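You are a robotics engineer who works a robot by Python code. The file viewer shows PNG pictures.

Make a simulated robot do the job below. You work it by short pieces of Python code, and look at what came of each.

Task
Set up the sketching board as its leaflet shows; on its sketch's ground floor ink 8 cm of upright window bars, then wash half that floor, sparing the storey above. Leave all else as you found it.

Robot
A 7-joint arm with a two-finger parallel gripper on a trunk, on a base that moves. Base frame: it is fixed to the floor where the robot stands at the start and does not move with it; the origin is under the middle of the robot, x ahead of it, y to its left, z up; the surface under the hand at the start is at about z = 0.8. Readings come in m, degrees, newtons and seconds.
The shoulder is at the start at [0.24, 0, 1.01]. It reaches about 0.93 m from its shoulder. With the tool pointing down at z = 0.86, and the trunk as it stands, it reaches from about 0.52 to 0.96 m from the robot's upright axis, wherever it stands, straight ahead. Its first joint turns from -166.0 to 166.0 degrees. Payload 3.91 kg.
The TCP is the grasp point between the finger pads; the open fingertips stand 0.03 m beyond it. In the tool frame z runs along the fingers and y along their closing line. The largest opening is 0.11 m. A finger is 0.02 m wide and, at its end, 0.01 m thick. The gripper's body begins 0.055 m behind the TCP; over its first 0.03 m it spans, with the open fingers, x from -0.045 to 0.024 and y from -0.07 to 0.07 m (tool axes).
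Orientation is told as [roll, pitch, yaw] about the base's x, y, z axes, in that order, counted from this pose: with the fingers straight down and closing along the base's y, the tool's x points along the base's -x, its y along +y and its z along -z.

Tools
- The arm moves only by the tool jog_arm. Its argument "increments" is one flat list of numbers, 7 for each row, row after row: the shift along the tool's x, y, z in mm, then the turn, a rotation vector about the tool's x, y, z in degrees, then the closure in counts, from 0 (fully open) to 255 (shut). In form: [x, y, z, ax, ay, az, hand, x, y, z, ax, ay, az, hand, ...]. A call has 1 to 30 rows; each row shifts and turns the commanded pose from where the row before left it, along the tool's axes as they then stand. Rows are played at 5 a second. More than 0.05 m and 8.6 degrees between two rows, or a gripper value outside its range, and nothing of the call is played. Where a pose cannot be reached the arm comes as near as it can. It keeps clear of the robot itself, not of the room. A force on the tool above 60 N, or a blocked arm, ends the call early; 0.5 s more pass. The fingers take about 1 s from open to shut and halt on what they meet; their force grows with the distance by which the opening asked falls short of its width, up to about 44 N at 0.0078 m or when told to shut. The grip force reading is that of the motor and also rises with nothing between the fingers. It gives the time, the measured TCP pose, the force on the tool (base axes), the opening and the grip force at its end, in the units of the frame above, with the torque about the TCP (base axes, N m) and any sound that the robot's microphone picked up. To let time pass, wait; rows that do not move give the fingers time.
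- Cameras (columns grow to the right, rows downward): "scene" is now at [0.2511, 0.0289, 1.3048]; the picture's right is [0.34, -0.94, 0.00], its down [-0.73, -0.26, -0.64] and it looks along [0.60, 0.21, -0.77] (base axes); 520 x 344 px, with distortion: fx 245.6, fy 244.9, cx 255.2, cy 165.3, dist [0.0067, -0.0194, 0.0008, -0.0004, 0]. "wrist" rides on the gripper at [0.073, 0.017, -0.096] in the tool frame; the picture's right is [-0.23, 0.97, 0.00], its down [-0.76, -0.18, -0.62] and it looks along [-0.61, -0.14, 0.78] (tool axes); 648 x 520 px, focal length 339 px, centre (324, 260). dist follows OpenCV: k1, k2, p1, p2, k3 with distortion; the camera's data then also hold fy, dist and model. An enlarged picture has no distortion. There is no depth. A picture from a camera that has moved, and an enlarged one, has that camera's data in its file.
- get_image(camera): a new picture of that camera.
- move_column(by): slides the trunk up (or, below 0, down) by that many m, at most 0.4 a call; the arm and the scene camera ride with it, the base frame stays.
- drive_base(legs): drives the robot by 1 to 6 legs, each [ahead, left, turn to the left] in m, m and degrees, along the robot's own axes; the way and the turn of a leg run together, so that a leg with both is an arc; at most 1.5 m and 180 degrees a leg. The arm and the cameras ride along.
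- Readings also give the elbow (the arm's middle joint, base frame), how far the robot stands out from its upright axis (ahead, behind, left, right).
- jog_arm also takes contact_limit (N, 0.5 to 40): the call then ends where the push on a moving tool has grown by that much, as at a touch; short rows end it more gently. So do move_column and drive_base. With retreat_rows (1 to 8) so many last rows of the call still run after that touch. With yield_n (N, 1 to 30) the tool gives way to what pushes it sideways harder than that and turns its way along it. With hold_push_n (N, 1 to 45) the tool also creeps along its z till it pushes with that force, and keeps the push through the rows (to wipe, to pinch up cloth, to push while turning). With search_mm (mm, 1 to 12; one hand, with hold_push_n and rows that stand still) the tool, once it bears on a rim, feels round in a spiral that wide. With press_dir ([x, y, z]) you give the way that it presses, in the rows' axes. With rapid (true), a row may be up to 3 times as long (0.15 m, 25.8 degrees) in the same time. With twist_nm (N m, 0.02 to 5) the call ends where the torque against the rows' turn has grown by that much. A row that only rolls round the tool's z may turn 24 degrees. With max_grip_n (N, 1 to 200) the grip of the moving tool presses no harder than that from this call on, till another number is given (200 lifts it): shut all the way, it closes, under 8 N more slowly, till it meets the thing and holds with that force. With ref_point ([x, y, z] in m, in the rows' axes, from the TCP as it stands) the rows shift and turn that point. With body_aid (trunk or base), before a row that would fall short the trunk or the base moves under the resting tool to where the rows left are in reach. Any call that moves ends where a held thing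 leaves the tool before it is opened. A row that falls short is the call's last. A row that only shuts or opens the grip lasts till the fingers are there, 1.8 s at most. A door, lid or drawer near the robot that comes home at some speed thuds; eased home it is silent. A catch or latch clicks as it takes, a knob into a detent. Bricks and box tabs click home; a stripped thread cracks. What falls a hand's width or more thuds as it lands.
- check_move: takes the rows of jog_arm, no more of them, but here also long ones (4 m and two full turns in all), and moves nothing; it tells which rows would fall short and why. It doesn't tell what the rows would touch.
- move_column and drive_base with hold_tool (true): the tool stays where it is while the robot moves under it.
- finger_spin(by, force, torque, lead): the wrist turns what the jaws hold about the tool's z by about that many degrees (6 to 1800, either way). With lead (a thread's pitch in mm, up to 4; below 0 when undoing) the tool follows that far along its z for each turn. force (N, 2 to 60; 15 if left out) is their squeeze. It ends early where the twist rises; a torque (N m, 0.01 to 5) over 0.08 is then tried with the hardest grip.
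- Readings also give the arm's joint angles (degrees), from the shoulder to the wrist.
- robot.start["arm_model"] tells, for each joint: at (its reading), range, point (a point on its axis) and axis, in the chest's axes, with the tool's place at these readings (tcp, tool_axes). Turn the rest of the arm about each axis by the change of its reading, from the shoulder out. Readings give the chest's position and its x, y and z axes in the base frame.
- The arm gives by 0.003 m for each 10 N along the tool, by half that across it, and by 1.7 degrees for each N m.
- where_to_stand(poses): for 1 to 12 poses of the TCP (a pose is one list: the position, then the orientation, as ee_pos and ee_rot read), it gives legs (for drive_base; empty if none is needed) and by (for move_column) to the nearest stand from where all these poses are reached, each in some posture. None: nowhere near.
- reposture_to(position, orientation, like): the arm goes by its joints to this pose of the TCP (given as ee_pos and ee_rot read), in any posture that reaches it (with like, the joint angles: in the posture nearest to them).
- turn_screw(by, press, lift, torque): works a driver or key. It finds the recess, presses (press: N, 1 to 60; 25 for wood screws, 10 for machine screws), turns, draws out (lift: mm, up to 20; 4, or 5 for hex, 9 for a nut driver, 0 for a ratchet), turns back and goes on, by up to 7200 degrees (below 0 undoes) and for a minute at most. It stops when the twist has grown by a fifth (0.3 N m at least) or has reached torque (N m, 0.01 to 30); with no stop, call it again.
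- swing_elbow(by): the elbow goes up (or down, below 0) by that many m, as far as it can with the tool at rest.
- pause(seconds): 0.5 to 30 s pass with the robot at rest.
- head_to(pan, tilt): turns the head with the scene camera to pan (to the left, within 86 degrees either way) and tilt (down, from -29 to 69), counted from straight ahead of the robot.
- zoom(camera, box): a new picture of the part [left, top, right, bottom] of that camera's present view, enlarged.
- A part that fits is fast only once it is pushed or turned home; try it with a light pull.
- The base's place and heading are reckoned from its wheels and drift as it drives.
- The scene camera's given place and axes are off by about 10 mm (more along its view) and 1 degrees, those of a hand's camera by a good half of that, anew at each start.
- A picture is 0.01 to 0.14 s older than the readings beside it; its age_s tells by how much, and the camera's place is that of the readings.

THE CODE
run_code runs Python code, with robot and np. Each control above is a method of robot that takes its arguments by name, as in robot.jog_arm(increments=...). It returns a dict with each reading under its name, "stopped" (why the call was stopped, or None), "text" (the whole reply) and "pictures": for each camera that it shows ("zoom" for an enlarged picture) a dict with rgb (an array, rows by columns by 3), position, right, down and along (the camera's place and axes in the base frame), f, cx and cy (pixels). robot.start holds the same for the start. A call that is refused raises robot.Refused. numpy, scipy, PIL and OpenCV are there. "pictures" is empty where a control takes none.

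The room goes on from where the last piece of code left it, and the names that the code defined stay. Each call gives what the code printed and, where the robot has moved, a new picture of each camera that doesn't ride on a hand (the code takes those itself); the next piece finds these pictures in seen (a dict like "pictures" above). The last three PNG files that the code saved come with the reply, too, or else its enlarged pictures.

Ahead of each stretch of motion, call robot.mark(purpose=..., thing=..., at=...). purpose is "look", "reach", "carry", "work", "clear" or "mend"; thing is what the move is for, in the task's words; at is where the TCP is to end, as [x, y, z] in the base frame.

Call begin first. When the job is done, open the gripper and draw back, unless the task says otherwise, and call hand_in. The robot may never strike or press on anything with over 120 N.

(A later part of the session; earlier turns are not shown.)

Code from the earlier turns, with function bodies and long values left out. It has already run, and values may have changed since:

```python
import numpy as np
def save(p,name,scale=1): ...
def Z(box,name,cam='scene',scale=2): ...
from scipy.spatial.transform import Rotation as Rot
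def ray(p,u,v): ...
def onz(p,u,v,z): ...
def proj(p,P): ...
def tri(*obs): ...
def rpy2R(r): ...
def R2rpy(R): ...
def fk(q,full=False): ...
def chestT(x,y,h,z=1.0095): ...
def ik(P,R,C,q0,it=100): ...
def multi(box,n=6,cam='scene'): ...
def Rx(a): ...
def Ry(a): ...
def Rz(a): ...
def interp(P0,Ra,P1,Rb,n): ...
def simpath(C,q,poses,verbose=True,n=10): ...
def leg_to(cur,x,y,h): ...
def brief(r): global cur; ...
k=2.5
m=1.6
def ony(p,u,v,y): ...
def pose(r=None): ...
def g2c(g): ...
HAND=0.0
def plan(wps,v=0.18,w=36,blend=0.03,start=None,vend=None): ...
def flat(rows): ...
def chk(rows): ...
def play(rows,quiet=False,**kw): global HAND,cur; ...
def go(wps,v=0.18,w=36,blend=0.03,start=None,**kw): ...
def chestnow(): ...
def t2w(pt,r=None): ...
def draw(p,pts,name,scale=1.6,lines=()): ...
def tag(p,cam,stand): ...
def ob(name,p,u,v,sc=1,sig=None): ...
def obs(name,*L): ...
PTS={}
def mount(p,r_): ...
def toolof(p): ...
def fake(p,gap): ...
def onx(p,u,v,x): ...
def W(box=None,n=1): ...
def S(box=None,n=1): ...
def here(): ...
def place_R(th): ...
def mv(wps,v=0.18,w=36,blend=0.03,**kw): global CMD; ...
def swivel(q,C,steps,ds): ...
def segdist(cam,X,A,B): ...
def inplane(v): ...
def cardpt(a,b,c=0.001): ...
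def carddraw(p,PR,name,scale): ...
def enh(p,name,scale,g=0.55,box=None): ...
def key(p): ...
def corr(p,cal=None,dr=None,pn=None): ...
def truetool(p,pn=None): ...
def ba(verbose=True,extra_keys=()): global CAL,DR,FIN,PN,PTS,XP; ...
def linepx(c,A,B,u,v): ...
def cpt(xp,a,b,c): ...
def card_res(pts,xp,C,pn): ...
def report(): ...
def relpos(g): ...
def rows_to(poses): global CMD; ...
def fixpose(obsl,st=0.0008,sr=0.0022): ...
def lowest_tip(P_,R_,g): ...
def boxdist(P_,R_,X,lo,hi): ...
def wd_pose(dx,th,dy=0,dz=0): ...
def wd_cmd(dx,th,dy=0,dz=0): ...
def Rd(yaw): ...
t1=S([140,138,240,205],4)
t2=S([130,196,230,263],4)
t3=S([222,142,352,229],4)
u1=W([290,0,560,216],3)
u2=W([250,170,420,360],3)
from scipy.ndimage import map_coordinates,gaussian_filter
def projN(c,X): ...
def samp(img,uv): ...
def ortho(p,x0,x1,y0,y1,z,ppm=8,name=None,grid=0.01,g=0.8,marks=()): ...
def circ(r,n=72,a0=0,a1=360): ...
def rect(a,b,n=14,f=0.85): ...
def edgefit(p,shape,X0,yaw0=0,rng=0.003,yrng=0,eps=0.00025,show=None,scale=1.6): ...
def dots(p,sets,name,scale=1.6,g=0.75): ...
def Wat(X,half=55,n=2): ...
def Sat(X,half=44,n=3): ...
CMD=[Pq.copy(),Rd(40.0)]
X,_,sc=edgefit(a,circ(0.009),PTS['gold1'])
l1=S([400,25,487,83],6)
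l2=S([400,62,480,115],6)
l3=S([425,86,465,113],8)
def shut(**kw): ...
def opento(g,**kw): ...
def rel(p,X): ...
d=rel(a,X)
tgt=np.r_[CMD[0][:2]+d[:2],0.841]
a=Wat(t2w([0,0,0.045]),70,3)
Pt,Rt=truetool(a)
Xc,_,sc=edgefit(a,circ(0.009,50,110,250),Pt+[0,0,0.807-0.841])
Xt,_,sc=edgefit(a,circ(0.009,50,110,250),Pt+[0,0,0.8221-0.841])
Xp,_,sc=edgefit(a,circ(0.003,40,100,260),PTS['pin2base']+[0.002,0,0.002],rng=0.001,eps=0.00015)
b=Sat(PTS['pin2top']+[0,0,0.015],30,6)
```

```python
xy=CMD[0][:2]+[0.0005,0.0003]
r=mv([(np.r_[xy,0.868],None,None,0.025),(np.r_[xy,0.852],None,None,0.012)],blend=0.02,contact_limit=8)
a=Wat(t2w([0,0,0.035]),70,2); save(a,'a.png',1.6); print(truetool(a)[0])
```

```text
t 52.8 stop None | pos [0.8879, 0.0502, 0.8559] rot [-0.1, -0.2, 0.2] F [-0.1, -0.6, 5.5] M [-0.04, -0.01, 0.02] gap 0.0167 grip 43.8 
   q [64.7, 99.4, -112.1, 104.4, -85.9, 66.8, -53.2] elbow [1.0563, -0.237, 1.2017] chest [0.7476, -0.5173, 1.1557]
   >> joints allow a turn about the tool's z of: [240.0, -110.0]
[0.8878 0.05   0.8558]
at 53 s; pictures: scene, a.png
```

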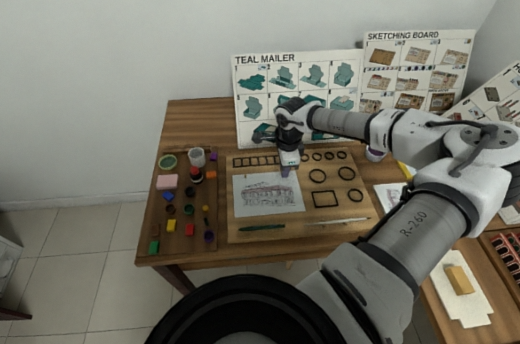

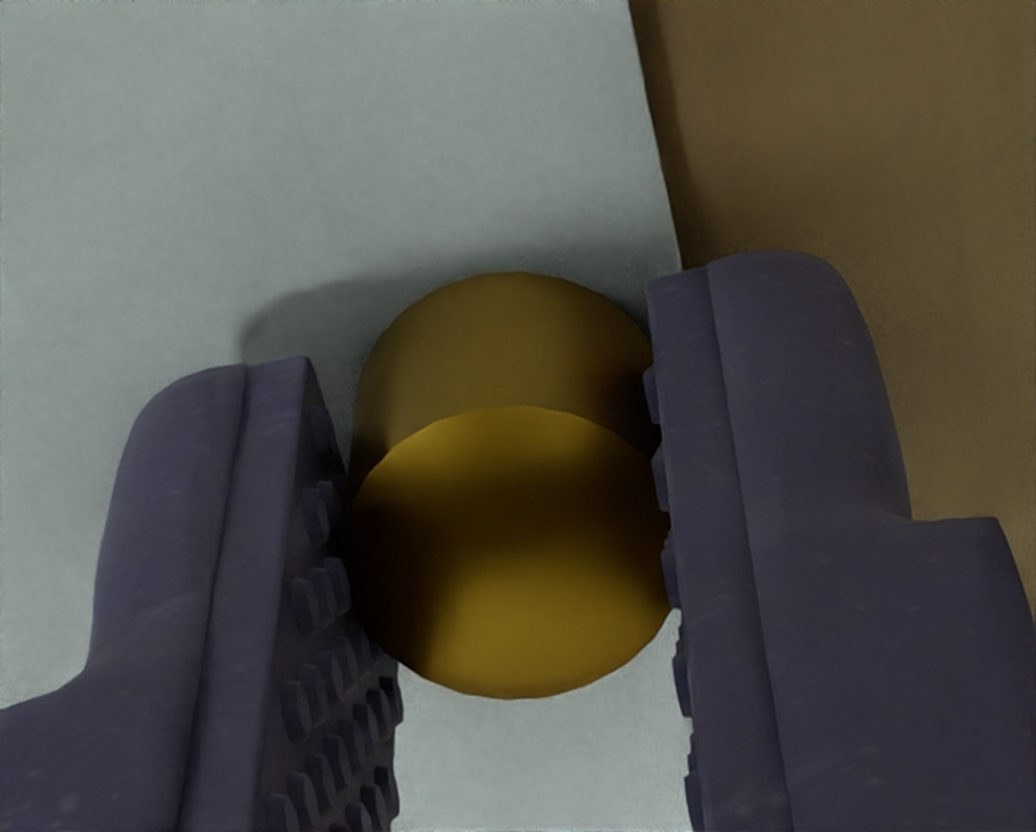

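```python
robot.mark(purpose='work',thing='brass cap',at=[0.887,0.05,0.853])
r=mv([(np.r_[xy,0.8475],None,None,0.008)],blend=0.01,contact_limit=18)
a=Wat(t2w([0,0,0.035]),70,2); save(a,'a.png',1.6); print(truetool(a)[0])
```

```text
t 53.8 stop None | pos [0.8882, 0.0504, 0.8555] rot [-0.1, -0.1, 0.3] F [2.9, -2.5, 14.9] M [-0.14, -0.04, 0.05] gap 0.0167 grip 43.9 
   q [64.7, 99.2, -112.2, 104.2, -86.0, 66.6, -53.4] elbow [1.06, -0.2325, 1.2003] chest [0.7476, -0.5162, 1.1561]
   >> joints allow a turn about the tool's z of: [240.0, -110.0]
   >> heard: snap
[0.8882 0.0511 0.8547]
at 54 s; pictures: scene, a.png
```

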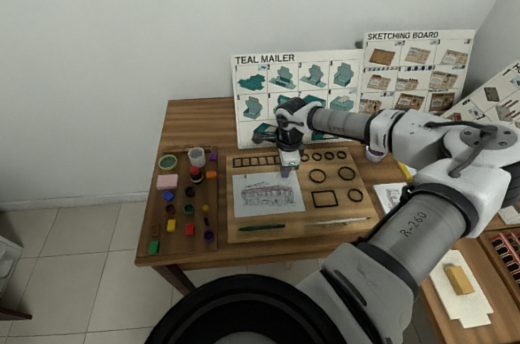

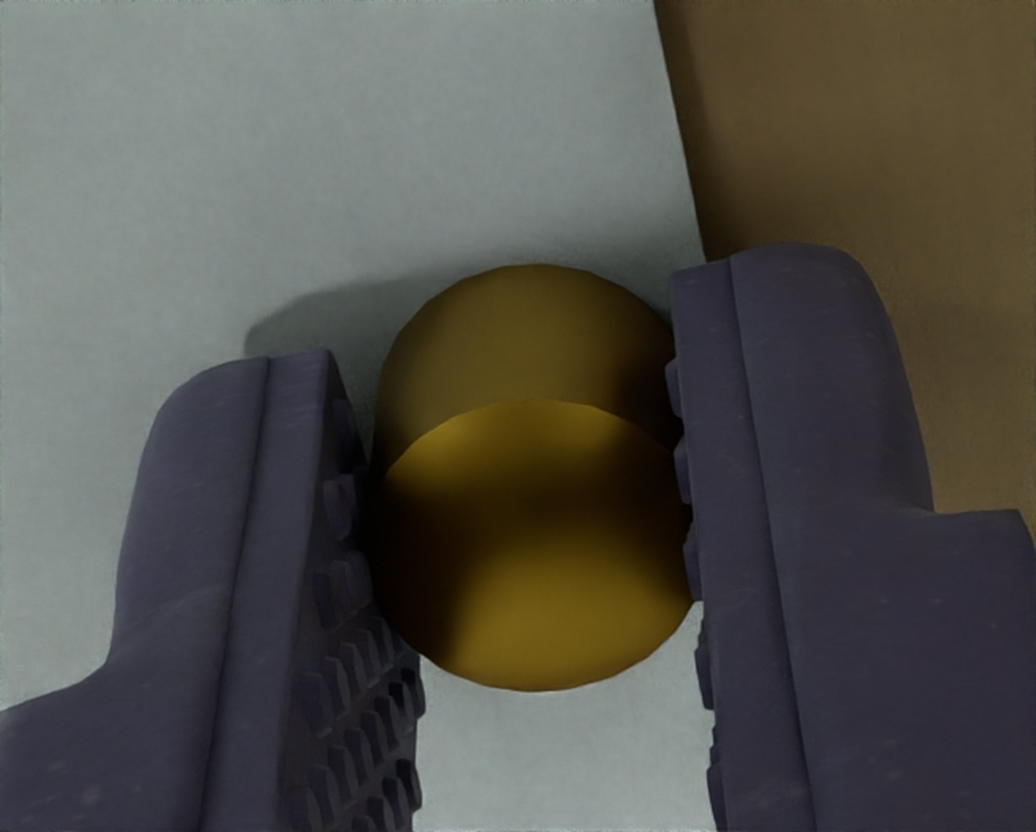

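```python
r=mv([(np.r_[xy,0.8565],None,None,0.02)],blend=0.01)
robot.mark(purpose='clear',thing='brass cap',at=[0.887,0.05,0.89])
r=opento(0.03,quiet=True)
robot.mark(purpose='reach',thing='second brass cap',at=[0.647,-0.047,0.841])
r=mv([(np.r_[xy,0.90],),([0.66,-0.042,0.905],),([0.6475,-0.047,0.875],None,g2c(0.029),0.08)])
a=Wat(PTS['gold2'],70); X,_,sc=edgefit(a,circ(0.009),PTS['gold2'],show='a.png'); print(X,sc,rel(a,X))
b=Sat(PTS['pin2top'],30,4); save(b,'b.png',2)
```

```text
t 54.6 stop None | pos [0.8882, 0.0504, 0.8555] rot [-0.2, -0.1, 0.3] F [2.5, -0.8, -4.8] M [0.07, -0.09, -0.02] gap 0.0167 grip 44.8 
   q [64.8, 99.3, -112.1, 104.5, -85.9, 66.7, -53.3] elbow [1.06, -0.2325, 1.2003] chest [0.7484, -0.5141, 1.1563]
   >> joints allow a turn about the tool's z of: [240.0, -110.0]
t 58.7 stop None | pos [0.6482, -0.0484, 0.8774] rot [-0.2, 0.0, 0.3] F [0.3, -0.1, 0.5] M [-0.01, 0.04, 0.03] gap 0.0296 grip 0.0 
   q [43.6, 102.7, -109.7, 126.2, -90.8, 66.7, -9.8] elbow [0.9669, -0.1343, 1.2238] chest [0.7482, -0.5145, 1.1566]
   >> joints allow a turn about the tool's z of: [180.0, -160.0]
[ 0.6481 -0.0464  0.8224] 2.215768575016738 [-0.0012  0.0009 -0.0537]
at 59 s; pictures: scene, a.png, b.png
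```

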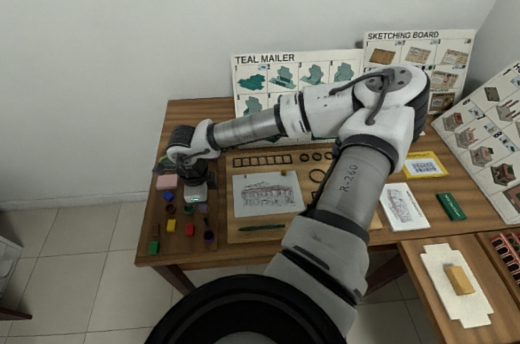

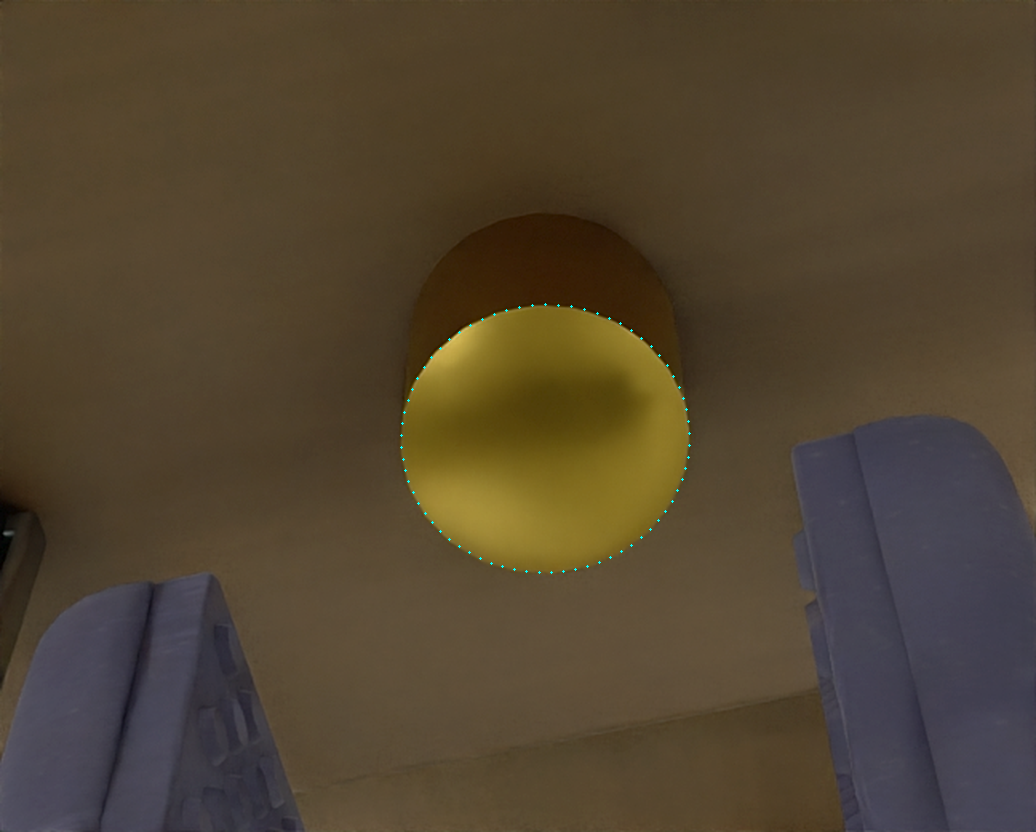

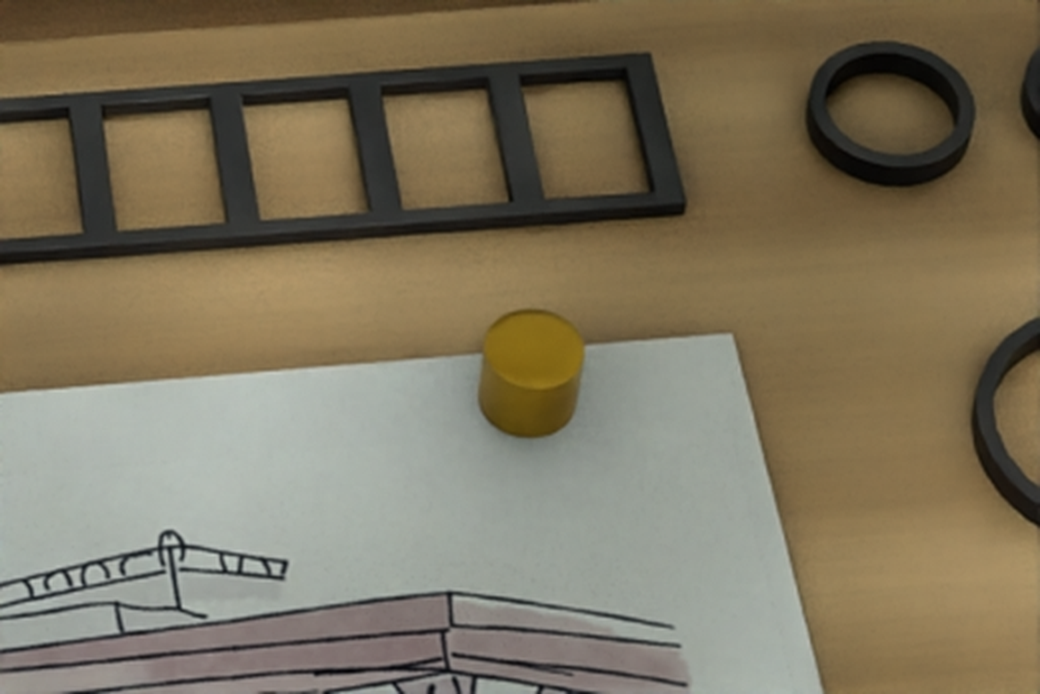

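```python
d=rel(a,X); tgt=np.r_[CMD[0][:2]+d[:2],0.8405]
r=mv([(tgt+[0,0,0.02],),(tgt,)],v=0.08,blend=0.02,quiet=True)
r=shut(); zg=truetool(W())[0][2]/2+r['ee_pos'][2]/2
robot.mark(purpose='carry',thing='second brass cap',at=[0.767,0.051,0.854])
r=mv([(tgt+[0,0,0.055],),([0.755,0.043,0.90],),([0.767,0.0512,0.888],None,None,0.08)])
a=Wat(t2w([0,0,0.045]),70,3); Pt,Rt=truetool(a); print(Pt,zg)
Xc,_,sc=edgefit(a,circ(0.009,50,110,250),Pt+[0,0,0.807-zg]); print('cap bottom',Xc-Pt,sc)
Xp,_,sc=edgefit(a,circ(0.0019,40,60,300),PTS['pin1top']+[0.001,0,0],rng=0.002,eps=0.00012); print(Xp,sc, 'pin-cap',Xp-Xc)
dots(a,[circ(0.009)[0]+Xc,circ(0.0019,20)[0]+Xp,circ(0.003,20)[0]+np.r_[Xp[:2],0.8193]],'a.png')
```

```text
t 60.7 stop None | pos [0.6469, -0.0463, 0.8407] rot [-0.2, 0.1, 0.2] F [0.5, 0.1, 0.2] M [-0.04, 0.02, 0.03] gap 0.0167 grip 43.4 
   q [41.9, 99.7, -113.9, 124.3, -95.3, 64.8, -8.7] elbow [0.9623, -0.1274, 1.2033] chest [0.7482, -0.5144, 1.1566]
   >> mean force: [-0.08, 0.11, 0.01]
   >> joints allow a turn about the tool's z of: [180.0, -160.0]
t 63.0 stop None | pos [0.7685, 0.0522, 0.8892] rot [-0.2, 0.1, 0.2] F [0.5, -0.1, 0.1] M [0.02, -0.02, -0.01] gap 0.0167 grip 44.2 
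   q [53.7, 102.5, -108.7, 109.6, -83.7, 68.5, -37.6] elbow [1.0121, -0.1769, 1.2235] chest [0.7482, -0.5144, 1.1566]
   >> joints allow a turn about the tool's z of: [210.0, -130.0]
[0.7676 0.052  0.8892] 0.8410684242429656
cap bottom [ 0.0004 -0.0001 -0.0341] 2.8267530822598053
[0.7665 0.0506 0.8304] 0.9701203441317414 pin-cap [-0.0014 -0.0012 -0.0247]
at 63 s; pictures: scene, a.png
```

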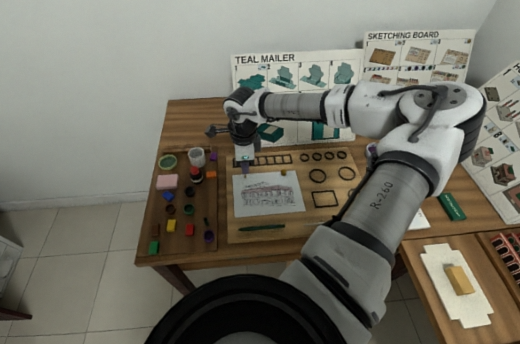

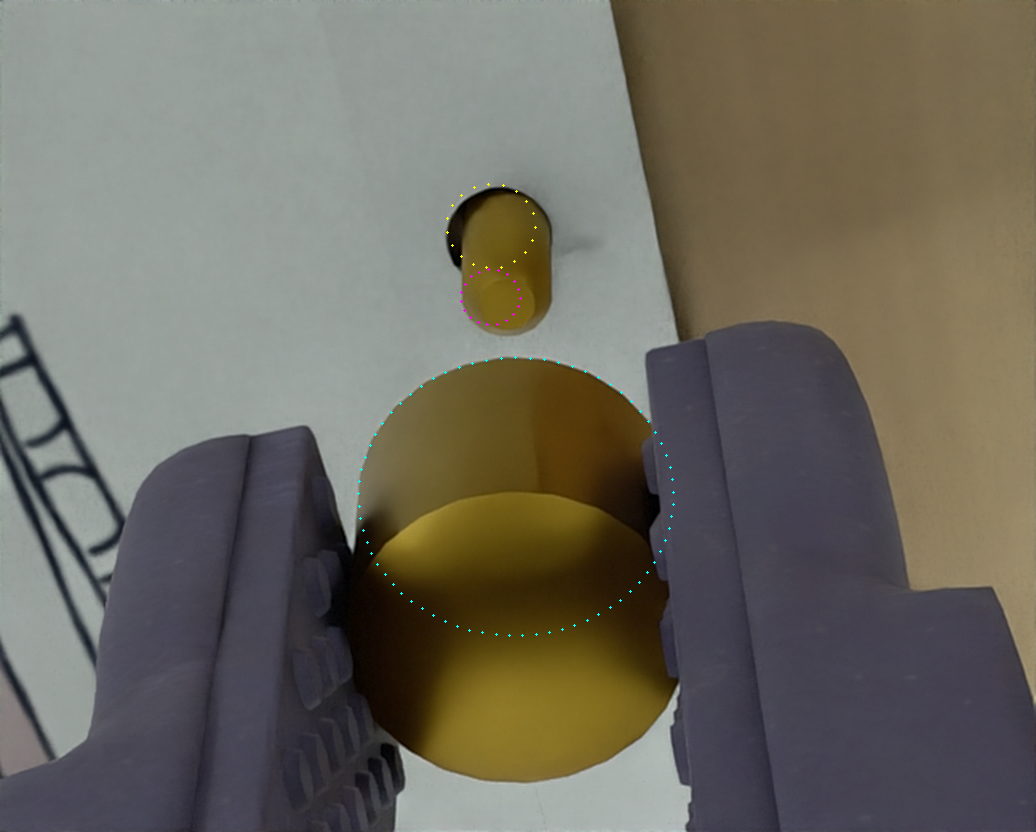

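```python
Xp=onz(corr(a),507/m,306/m,0.8304); print(Xp-Xc)
xy=CMD[0][:2]+(Xp-Xc)[:2]
r=mv([(np.r_[xy,0.868],None,None,0.025),(np.r_[xy,0.856],None,None,0.012)],blend=0.02,contact_limit=6)
if not r['stopped']:
    robot.mark(purpose='work',thing='second brass cap',at=[0.767,0.051,0.854])
    r=mv([(np.r_[xy,0.8468],None,None,0.01)],blend=0.01,contact_limit=20)
    if 'snap' in r['text']: r=mv([(np.r_[xy,0.8555],None,None,0.02)],blend=0.01)
```

```text
[-0.0006 -0.0003 -0.0247]
t 65.5 stop None | pos [0.7681, 0.0514, 0.8575] rot [-0.2, 0.0, 0.2] F [0.9, -0.5, 1.2] M [0.0, -0.03, -0.01] gap 0.0167 grip 43.9 
   q [52.5, 99.9, -111.8, 108.6, -86.9, 66.4, -36.8] elbow [1.0086, -0.1726, 1.2015] chest [0.7482, -0.5144, 1.1566]
   >> joints allow a turn about the tool's z of: [220.0, -130.0]
t 67.0 stop None | pos [0.768, 0.0526, 0.8554] rot [0.0, 0.0, 0.1] F [4.1, 0.4, 14.5] M [-0.07, -0.01, 0.03] gap 0.0167 grip 44.0 
   q [52.3, 99.6, -112.2, 108.4, -87.4, 66.1, -36.6] elbow [1.0105, -0.1727, 1.2011] chest [0.7477, -0.5167, 1.1563]
   >> joints allow a turn about the tool's z of: [220.0, -130.0]
   >> heard: snap
t 68.1 stop None | pos [0.7667, 0.0501, 0.8575] rot [-0.1, -0.1, 0.1] F [1.8, 1.5, -1.4] M [0.07, -0.05, -0.02] gap 0.0167 grip 44.2 
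   q [52.4, 100.0, -111.9, 108.8, -87.1, 66.3, -36.5] elbow [1.0106, -0.171, 1.2086] chest [0.7475, -0.516, 1.1574]
   >> joints allow a turn about the tool's z of: [220.0, -130.0]
   >> heard: pop
at 68 s; pictures: scene
```

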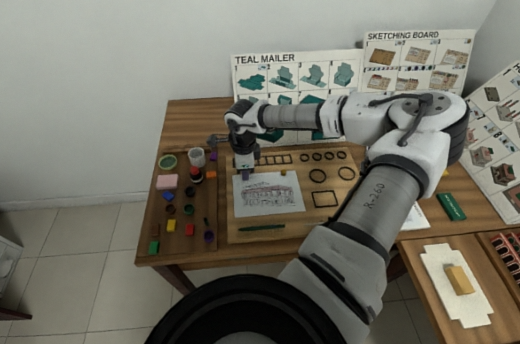

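```python
HEARD=[]
def play(rows,quiet=False,**kw):
    global HAND,cur
    for i in range(0,len(rows),30):
        r=robot.jog_arm(increments=flat(rows[i:i+30]),**kw);cur=r
        HAND=rows[i:i+30][-1][6]
        h=[l for l in r['text'].split('\n') if l.startswith('heard')]
        if h: HEARD.append((r['t'],h))
        if h and (quiet or i+30<len(rows)): print('   >>',r['t'],h)
        if r['stopped']: break
    if not quiet or r['stopped']: brief(r)
    return r
def brief(r):
    global cur
    cur=r
    print('t',r['t'],'stop',r['stopped'],'| pos',r['ee_pos'],'rot',r['ee_rot'],'F',r['contact_force'],'gap',r['finger_gap'],'grip',r['grip_force'],'q',np.round(r['joint angles']).astype(int).tolist(),'chest',r['chest position'])
    known=('t:','ee_','contact_force','moment','finger_gap','grip_force','joint ang','elbow','trunk travel','robot x','stands out','chest','head pan','joints allow')
    for l in r['text'].split('\n'):
        if l.strip() and not l.startswith(known): print('   >>',l)
robot.mark(purpose='mend',thing='second brass cap',at=[0.767,0.051,0.854])
xy=xy+[-0.0008,-0.0003]
r=mv([(np.r_[xy,0.846],None,None,0.01)],blend=0.01,contact_limit=20)
```

```text
t 69.5 stop None | pos [0.7675, 0.0511, 0.8543] rot [0.1, -0.1, 0.1] F [3.5, 2.3, 12.4] gap 0.0169 grip 43.7 q [52, 100, -112, 109, -88, 66, -36] chest [0.7477, -0.5164, 1.1576]
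   >> heard: snap
at 70 s; pictures: scene
```

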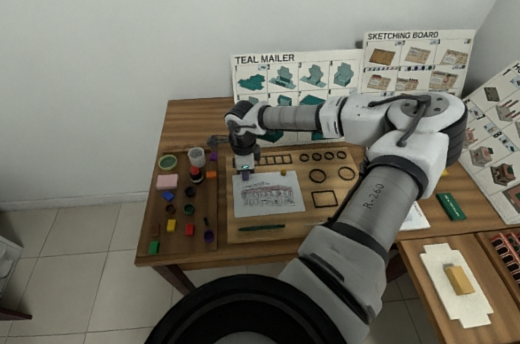

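```python
ZP=0.8203
def quad(p,cs,sc,z):
    Q=np.array([onz(corr(p),u/sc,v/sc,z) for u,v in cs]);c=Q.mean(0);e1=(Q[1]-Q[0]+Q[2]-Q[3])/2;e2=(Q[3]-Q[0]+Q[2]-Q[1])/2
    if np.linalg.norm(e1)<np.linalg.norm(e2):e1,e2=e2,e1
    ya=(np.degrees(np.arctan2(e1[1],e1[0]))-90+90)%180-90
    return c,ya,np.linalg.norm(e1),np.linalg.norm(e2)
PAN={}
for n,p,cs,sc in [('yellow',t2,[(497,305),(590,302),(574,428),(476,435)],k),('orange',t1,[(862,435),(983,427),(985,488),(861,498)],k),('red',t2,[(731,364),(829,359),(817,492),(717,497)],k),
   ('purple',u1,[(646,657),(723,597),(645,505),(567,570)],m),('blue',t1,[(352,682),(439,742),(378,797),(288,738)],k),('green',t2,[(270,593),(372,587),(352,732),(246,740)],k),('brown',t2,[(279,374),(376,358),(372,491),(272,507)],k)]:
    c,ya,A,B=quad(p,cs,sc,ZP);X,y2,s_=edgefit(p,rect(0.019,0.03),c,ya,rng=0.0015,yrng=3,eps=0.0004);PAN[n]=(X,y2);print(n,c,round(ya,1),round(A,4),round(B,4),X,round(y2,1))
_=ortho(t3,0.72,0.94,0.08,0.14,0.8208,5.5,'a.png')
_=ortho(u2,0.72,0.94,0.08,0.14,0.8208,5.5,'b.png')
```

```text
yellow [ 0.5545 -0.0879  0.8203] -1.1 0.0289 0.0199 [ 0.5546 -0.0888  0.8203] -1.1
orange [0.6607 0.0735 0.8203] 89.5 0.0297 0.0189 [0.6607 0.073  0.8203] 90.3
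red [ 0.6056 -0.1065  0.8203] -1.4 0.0293 0.0204 [ 0.6055 -0.1066  0.8203] -2.6
purple [0.668  0.1482 0.8203] -15.5 0.0289 0.0189 [0.668  0.1486 0.8203] -15.8
blue [0.5344 0.0069 0.8203] 50.7 0.0286 0.0184 [0.5343 0.0067 0.8203] 49.2
green [ 0.5175 -0.1472  0.8203] 0.6 0.0294 0.0203 [ 0.5177 -0.1474  0.8203] -1.4
brown [ 0.5129 -0.0983  0.8203] 6.6 0.0299 0.0199 [ 0.5134 -0.0982  0.8203] 6.1
at 70 s; pictures: a.png, b.png
```

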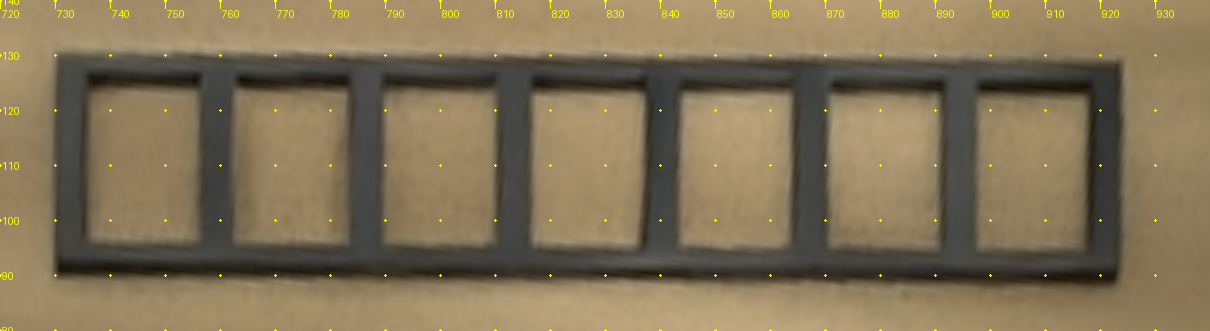

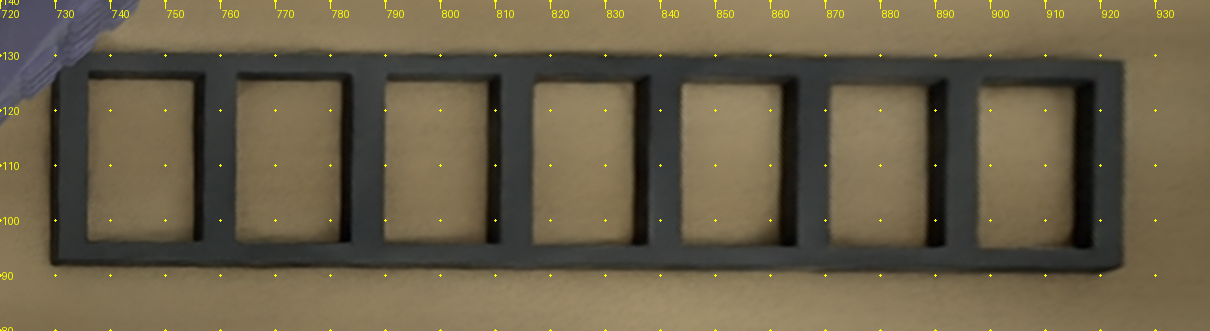

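```python
SLOT=[np.array([0.7465+0.027*i,0.1114-0.0002*i,0.8208]) for i in range(7)];SYAW=-0.45
robot.mark(purpose='clear',thing='second brass cap',at=[0.767,0.051,0.89])
r=mv([(np.r_[xy,0.8495],None,None,0.03)],blend=0.005,quiet=True)
r=opento(0.032)
def sync(w=1.0):
    """bring the believed commanded position to the measured one (only when nothing pushes)"""
    global CMD
    Pm=(toolof(W())[0]+np.array(cur['ee_pos']))/2; e=Pm-CMD[0]; CMD=[CMD[0]+w*e,CMD[1]]; return e
print(sync(0.8))
c,ya=PAN['orange']
robot.mark(purpose='reach',thing='orange pan',at=[c[0],c[1],0.8425])
r=mv([(np.r_[xy,0.895],),([c[0]+0.02,c[1]-0.003,0.90],),([c[0],c[1],0.872],Rd(ya-90),g2c(0.032),0.08)])
a=Wat(c,75); X,y2,sc=edgefit(a,rect(0.02,0.03),c,ya,rng=0.002,yrng=2,show='a.png'); print(X,y2,sc,rel(a,X),sync(0))
```

```text
t 71.1 stop None | pos [0.7676, 0.051, 0.8543] rot [0.0, 0.0, 0.1] F [-0.6, -0.4, -0.3] gap 0.0328 grip 0.1 q [52, 100, -112, 109, -88, 66, -36] chest [0.7475, -0.5157, 1.1573]
   >> mean force: [-0.09, 0.3, 0.07]
[0.0015 0.0003 0.0043]
t 73.2 stop None | pos [0.6594, 0.0728, 0.869] rot [0.0, 0.0, 0.1] F [0.5, 0.3, -0.1] gap 0.0328 grip 0.1 q [38, 99, -110, 103, -85, 69, -28] chest [0.7475, -0.5158, 1.1573]
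[0.6617 0.0745 0.8203] 90.00994083737277 1.7711934545620778 [ 0.001   0.0018 -0.0486] [-0.0006 -0.0002 -0.003 ]
at 73 s; pictures: scene, a.png
```

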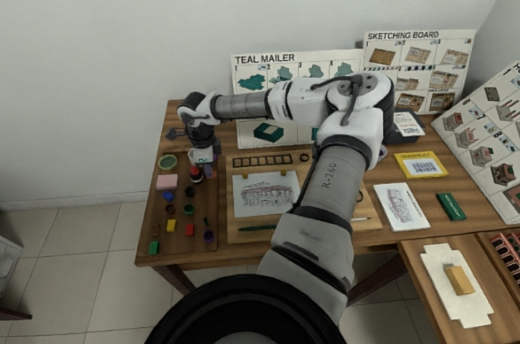

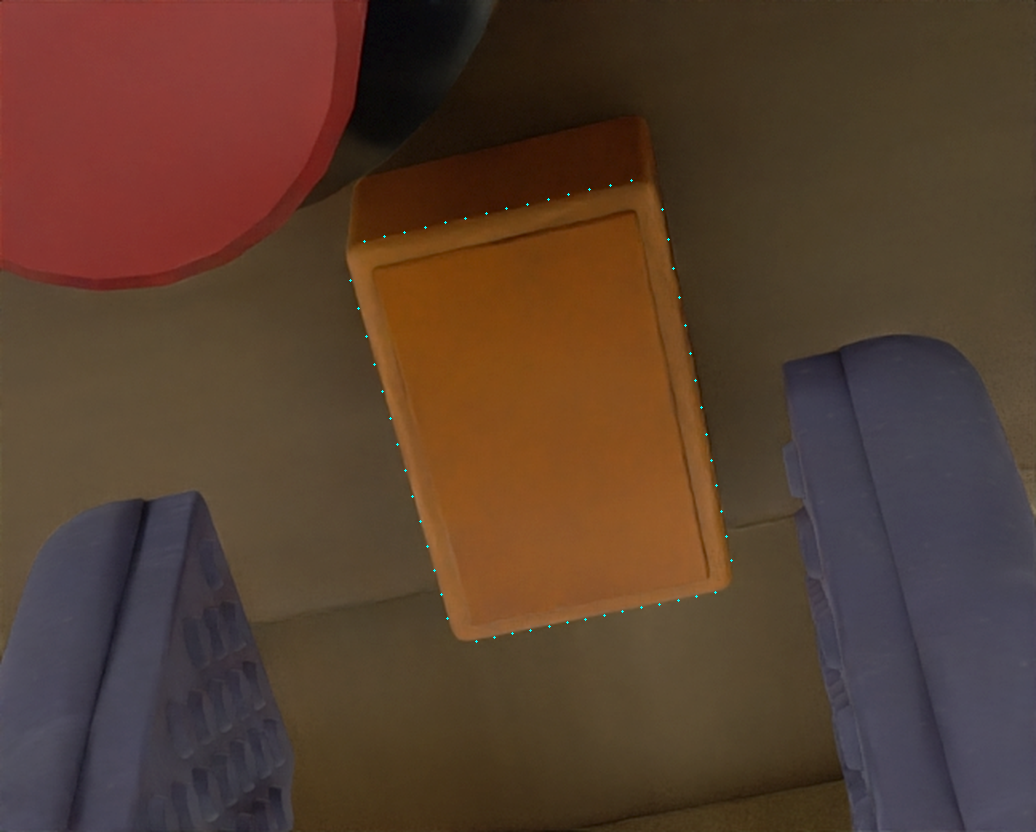

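```python
sync(0.9)
PS=rect(0.0194,0.0294)
X,y2,sc=edgefit(a,PS,c,ya,rng=0.002,yrng=2);d=rel(a,X);print(X,y2,d)
tgt=np.r_[CMD[0][:2]+d[:2],0.8425]
r=mv([(tgt+[0,0,0.018],),(tgt,)],v=0.06,blend=0.02,quiet=True)
r=shut(); zg=truetool(W())[0][2]/2+r['ee_pos'][2]/2
s=SLOT[1]
robot.mark(purpose='carry',thing='orange pan',at=[s[0],s[1],0.853])
r=mv([(tgt+[0.003,0,0.06],),([s[0]-0.01,s[1]-0.002,0.90],Rd(80)),([s[0],s[1],0.864],Rd(90+SYAW),None,0.06)],w=40)
a=Wat(t2w([0,0,0.033]),80,3); Pt,Rt=truetool(a); print(Pt,zg,R2rpy(Rt))
Xh,yh,sc=edgefit(a,PS,Pt+[0,0,ZP-zg],SYAW,rng=0.002,yrng=2); print('held',Xh-Pt,yh,sc)
def slotshape(idx):
    Ps=[];Ns=[]
    for i in idx:
        P_,N=rect(0.021,0.031);Ps.append(P_+[0.027*i,0,0]);Ns.append(N)
    return np.vstack(Ps),np.vstack(Ns)
sh=slotshape([-1,0,1]);Xs,ys,sc=edgefit(a,sh,s,SYAW,rng=0.002,yrng=1);print('slot',Xs,ys,sc,Xs-Xh)
dots(a,[PS[0]@Rz(yh).T+Xh,PS[0]@Rz(yh).T+Xh-[0,0,0.013],sh[0]@Rz(ys).T+Xs],'a.png')
```

```text
[0.6617 0.0745 0.8203] 89.50994083737277 [ 0.001   0.0017 -0.0486]
t 75.0 stop None | pos [0.6598, 0.075, 0.8431] rot [0.0, 0.0, 0.2] F [-0.2, -0.4, -0.3] gap 0.0188 grip 44.0 q [37, 97, -112, 102, -87, 67, -28] chest [0.7475, -0.5157, 1.1573]
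   >> mean force: [-0.18, -0.25, 0.08]
t 78.7 stop None | pos [0.7729, 0.1112, 0.8636] rot [0.2, 0.2, 89.9] F [-1.3, 0.5, -0.2] gap 0.0188 grip 44.8 q [49, 95, -108, 96, -86, 72, -134] chest [0.7475, -0.5157, 1.1573]
[0.7738 0.1117 0.864 ] 0.8428485373776666 [ 0.1571  0.0903 89.7833]
held [-0.      0.0002 -0.0225] -1.2 1.528259444587649
slot [0.7736 0.1096 0.8208] -0.45 0.8898283996468193 [-0.0002 -0.0023 -0.0207]
at 79 s; pictures: scene, a.png
```

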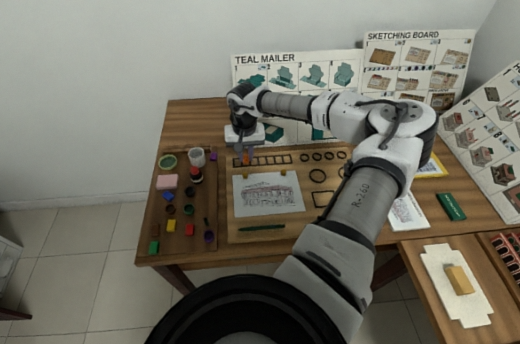

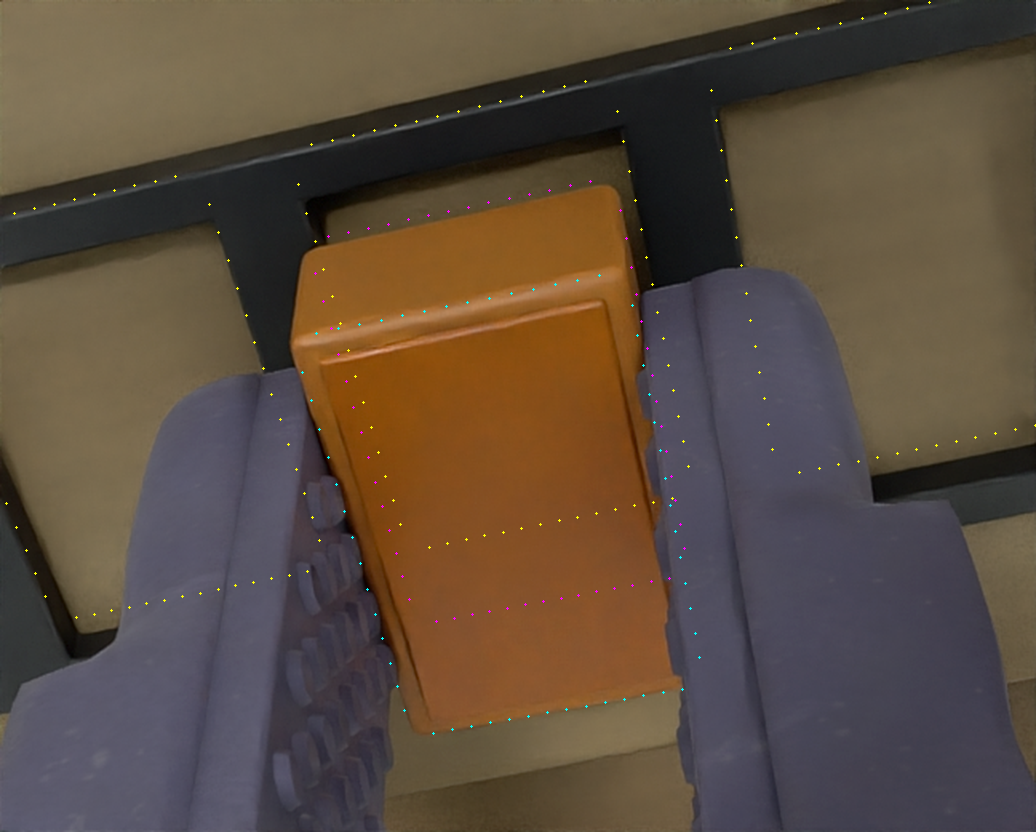

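```python
ZB=0.8173
def woodness(p):
    f=gaussian_filter(p['rgb'].astype(float),(0.7,0.7,0));w=np.clip((f[...,0]-f[...,2])/(f.sum(-1)+25)*8,0,0.8);return np.repeat(w[...,None],3,-1)
def seatfit(p,shape,X0,yaw0=0,h=0.0038,rng=0.003,yrng=0,eps=0.0004):
    """shape: outline points with normals pointing INTO the dark wall; X0 at the wall's top"""
    c=corr(p);img=woodness(p);P_,N=shape
    def pts(ya):
        Q=Rz(ya);A=P_@Q.T+np.array(X0);n=N@Q.T;near=((c['position']-A)*n).sum(1)>0;A[~near,2]-=h;return A,n
    def score(dx,dy,ya):
        A,n=pts(ya);A=A+np.stack([dx,dy,0*dx],-1)[...,None,:];uv=projN(c,A)
        ok=(uv[...,0]>3)&(uv[...,1]>3)&(uv[...,0]<img.shape[1]-3)&(uv[...,1]<img.shape[0]-3);s=0
        for e in (eps/2,eps): s=s+(samp(img,projN(c,A-e*n))-samp(img,projN(c,A+e*n)))[...,0]
        return (s*ok).mean(-1)
    best=(0,0,yaw0)
    for R_,st,yr,ys in ((rng,0.0003,yrng,0.5),(0.0004,0.00008,min(yrng,0.5),0.25)):
        g=np.arange(-R_,R_+1e-9,st);DX,DY=np.meshgrid(best[0]+g,best[1]+g);bs=-1;b0=best
        for ya in b0[2]+np.arange(-yr,yr+1e-9,ys):
            s=score(DX,DY,ya);i=np.unravel_index(s.argmax(),s.shape)
            if s[i]>bs:bs=s[i];best=(DX[i],DY[i],ya)
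    dd=np.array([best[0],best[1],0]);return np.array(X0)+dd,best[2],bs,pts(best[2])[0]+dd
def ladshape(i):
    idx=[j-i for j in range(max(0,i-1),min(7,i+3))];P_,N=slotshape(idx)
    xs=np.linspace(idx[0]*0.027-0.013,idx[-1]*0.027+0.013,40);o=np.ones(40)
    return np.vstack([P_,np.c_[xs,0.0187*o,0*o],np.c_[xs,-0.0187*o,0*o]]),np.vstack([N,np.c_[0*o,-o,0*o],np.c_[0*o,o,0*o]])
Xs,ys,sc,A=seatfit(a,ladshape(1),s,SYAW,yrng=1);print(Xs,ys,sc,Xs-Xh)
PSb=rect(0.0198,0.0298)
dots(a,[PS[0]@Rz(yh).T+Xh,PS[0]@Rz(yh).T+Xh-[0,0,0.012],A],'a.png')
b=Sat(s+[0,0,0.01],30,5);dots(b,[PS[0]@Rz(yh).T+Xh-[0,0,0.012],A],'b.png',2.5)
```

```text
[0.7734 0.1129 0.8208] -0.45 0.2746212992334685 [-0.0004  0.0011 -0.0207]
at 79 s; pictures: a.png, b.png
```

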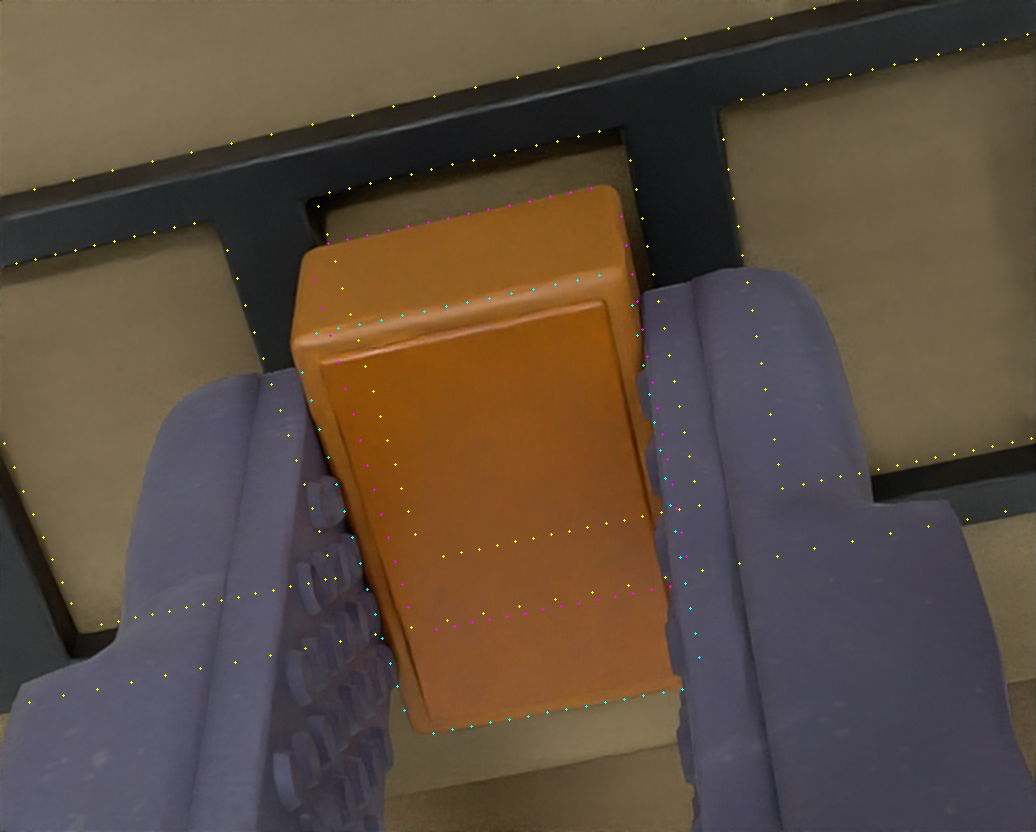

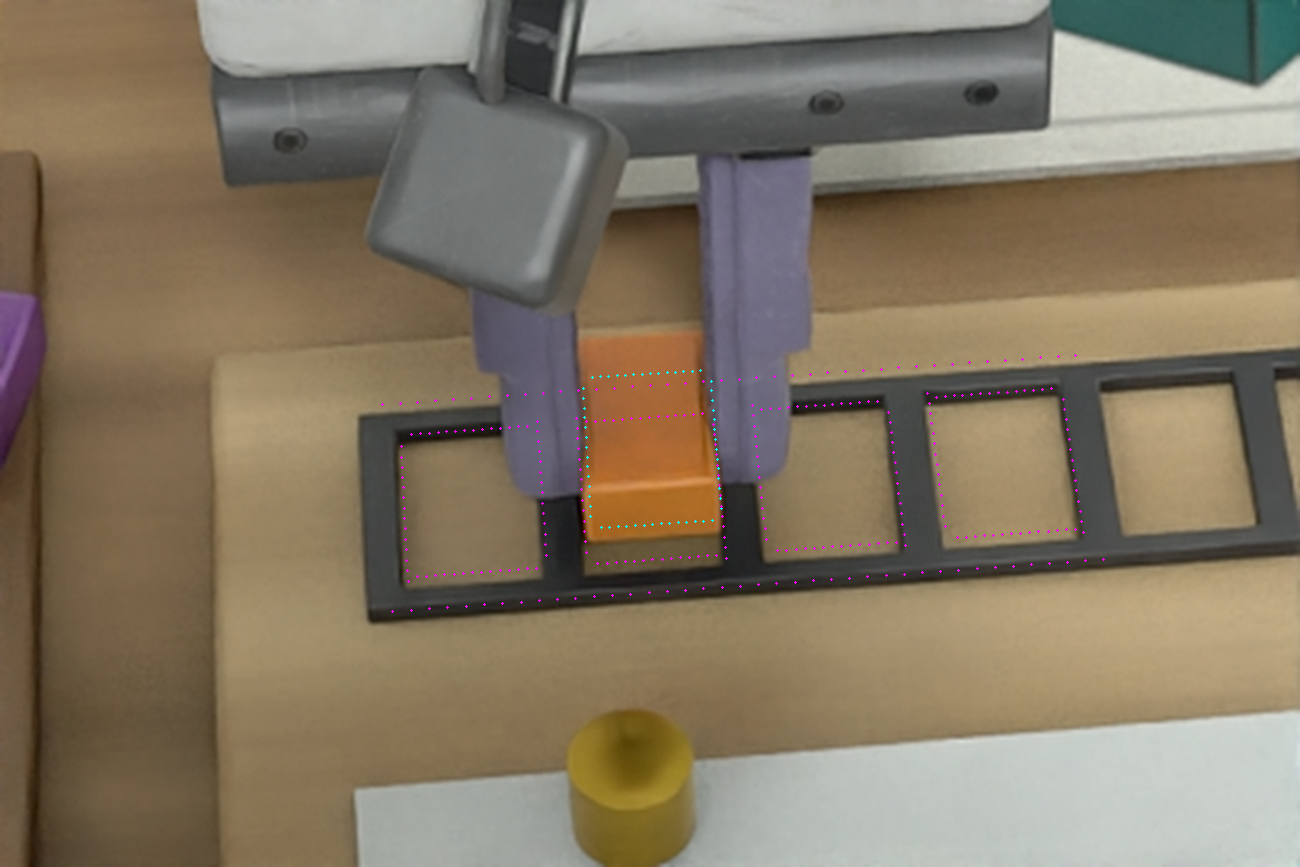

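```python
xy=CMD[0][:2]+[-0.0004,0.0012]; zoff=(Pt[2]+r['ee_pos'][2])/2-CMD[0][2]; print(zoff)
r=mv([(np.r_[xy,0.858],None,None,0.02),(np.r_[xy,0.8505],None,None,0.012)],blend=0.015,contact_limit=5)
a=Wat(t2w([0,0,0.033]),80,2); save(a,'a.png',1.6); print(truetool(a)[0])
```

```text
-0.00018061132526925316
t 80.6 stop stopped in row 6: the force on the tool changed by as much as was asked; the commanded pose now lies on the row's line, as far along as the tool got | pos [0.7726, 0.1119, 0.8539] rot [0.1, 0.2, 89.9] F [1.7, -2.6, -1.5] gap 0.0188 grip 44.1 q [48, 94, -108, 95, -87, 71, -134] chest [0.7475, -0.5158, 1.1573]
   >> heard: snap
   >> stopped in row 6: the force on the tool changed by as much as was asked; the commanded pose now lies on the row's line, as far along as the tool got
[0.7726 0.1119 0.8526]
at 81 s; pictures: scene, a.png
```

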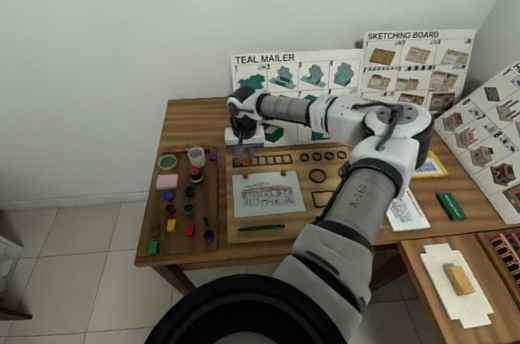

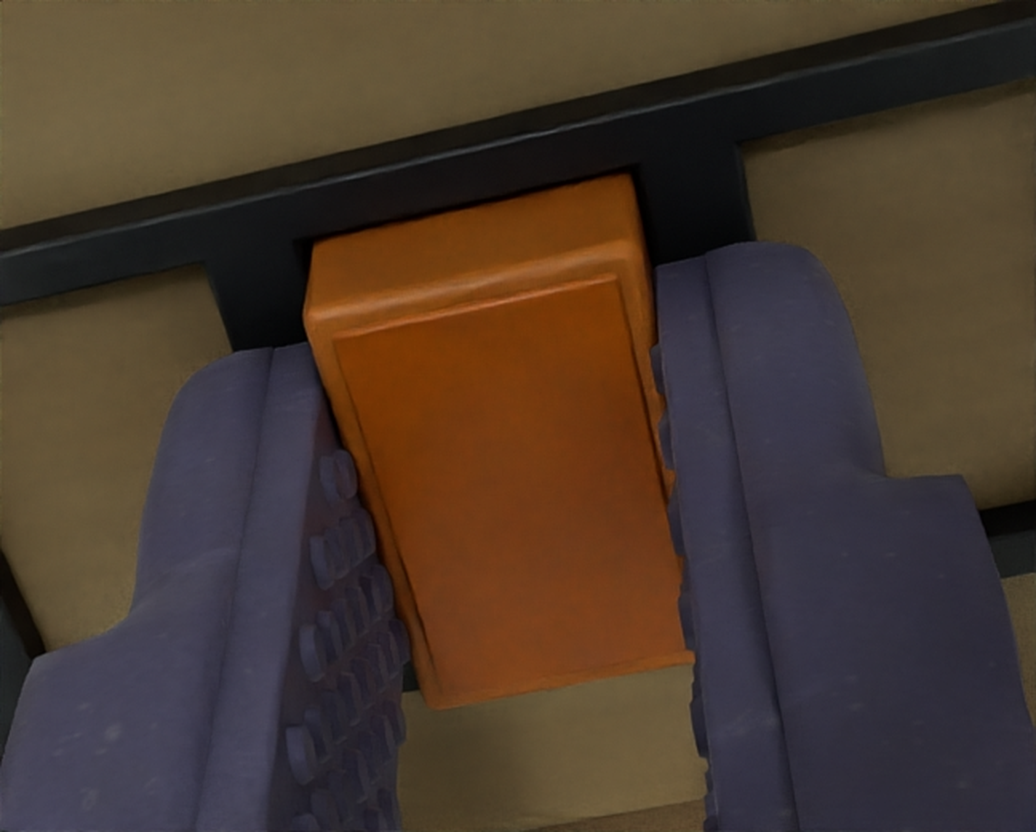

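```python
def mv(wps,v=0.18,w=36,blend=0.03,**kw):
    global CMD
    rows=plan(wps,v,w,blend,start=CMD); r=play(rows,**kw)
    R=CMD[1]
    for wp in wps:
        if len(wp)>1 and wp[1] is not None:R=wp[1]
    if r['stopped']:
        Pm=(toolof(W())[0]+np.array(r['ee_pos']))/2
        Rm=rpy2R(r['ee_rot'])
        CMD=[Pm,R if Rot.from_matrix(R.T@Rm).magnitude()<0.012 else Rm]
    else: CMD=[np.array(wps[-1][0],float),R]
    return r
CMD=[np.array([0.7726,0.1120,0.8532]),Rd(90+SYAW)]
def toolyaw(): return R2rpy(toolof(W())[1])[2]
def reach_pan(n,prev,gap=0.038,zc=0.897,yaw=None):
    c,ya=PAN[n]
    robot.mark(purpose='reach',thing=n+' pan',at=[c[0],c[1],0.8425])
    P0=CMD[0];dv=np.r_[c[:2]-P0[:2],0];dv/=np.linalg.norm(dv)
    r=mv([(np.r_[P0[:2],zc-0.008],),(np.r_[P0[:2],zc]+0.02*dv,),(np.r_[c[:2],zc]-0.015*dv,Rd(ya),g2c(gap)),([c[0],c[1],0.874],None,None,0.08)],w=40)
    sync(0.7)
    a=Wat(c,100); X,y2,sc=edgefit(a,PS,c,ya,rng=0.0025,yrng=3,show='a.png'); print(n,X,y2,round(sc,2),rel(a,X),'tool yaw',R2rpy(truetool(a)[1])[2].round(2))
    return a,X,y2
robot.mark(purpose='clear',thing='orange pan',at=[0.773,0.112,0.89])
r=opento(0.032,quiet=True)
a,X,y2=reach_pan('yellow','orange',0.037)
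print('cup',edgefit(a,circ(0.016,40,200,340),PTS['brcup'],rng=0.002))
```

```text
t 85.0 stop None | pos [0.5556, -0.0879, 0.876] rot [0.1, 0.0, -1.1] F [0.1, 0.7, 0.2] gap 0.0369 grip 0.1 q [29, 100, -108, 126, -93, 69, 7] chest [0.7475, -0.5158, 1.1573]
yellow [ 0.5552 -0.0893  0.8203] -1.1013605703241751 2.09 [-0.0009 -0.0004 -0.0538] tool yaw -1.11
cup (array([ 0.5493, -0.0388,  0.8258]), np.float64(0.0), np.float64(1.204555264486277))
at 85 s; pictures: scene, a.png
```

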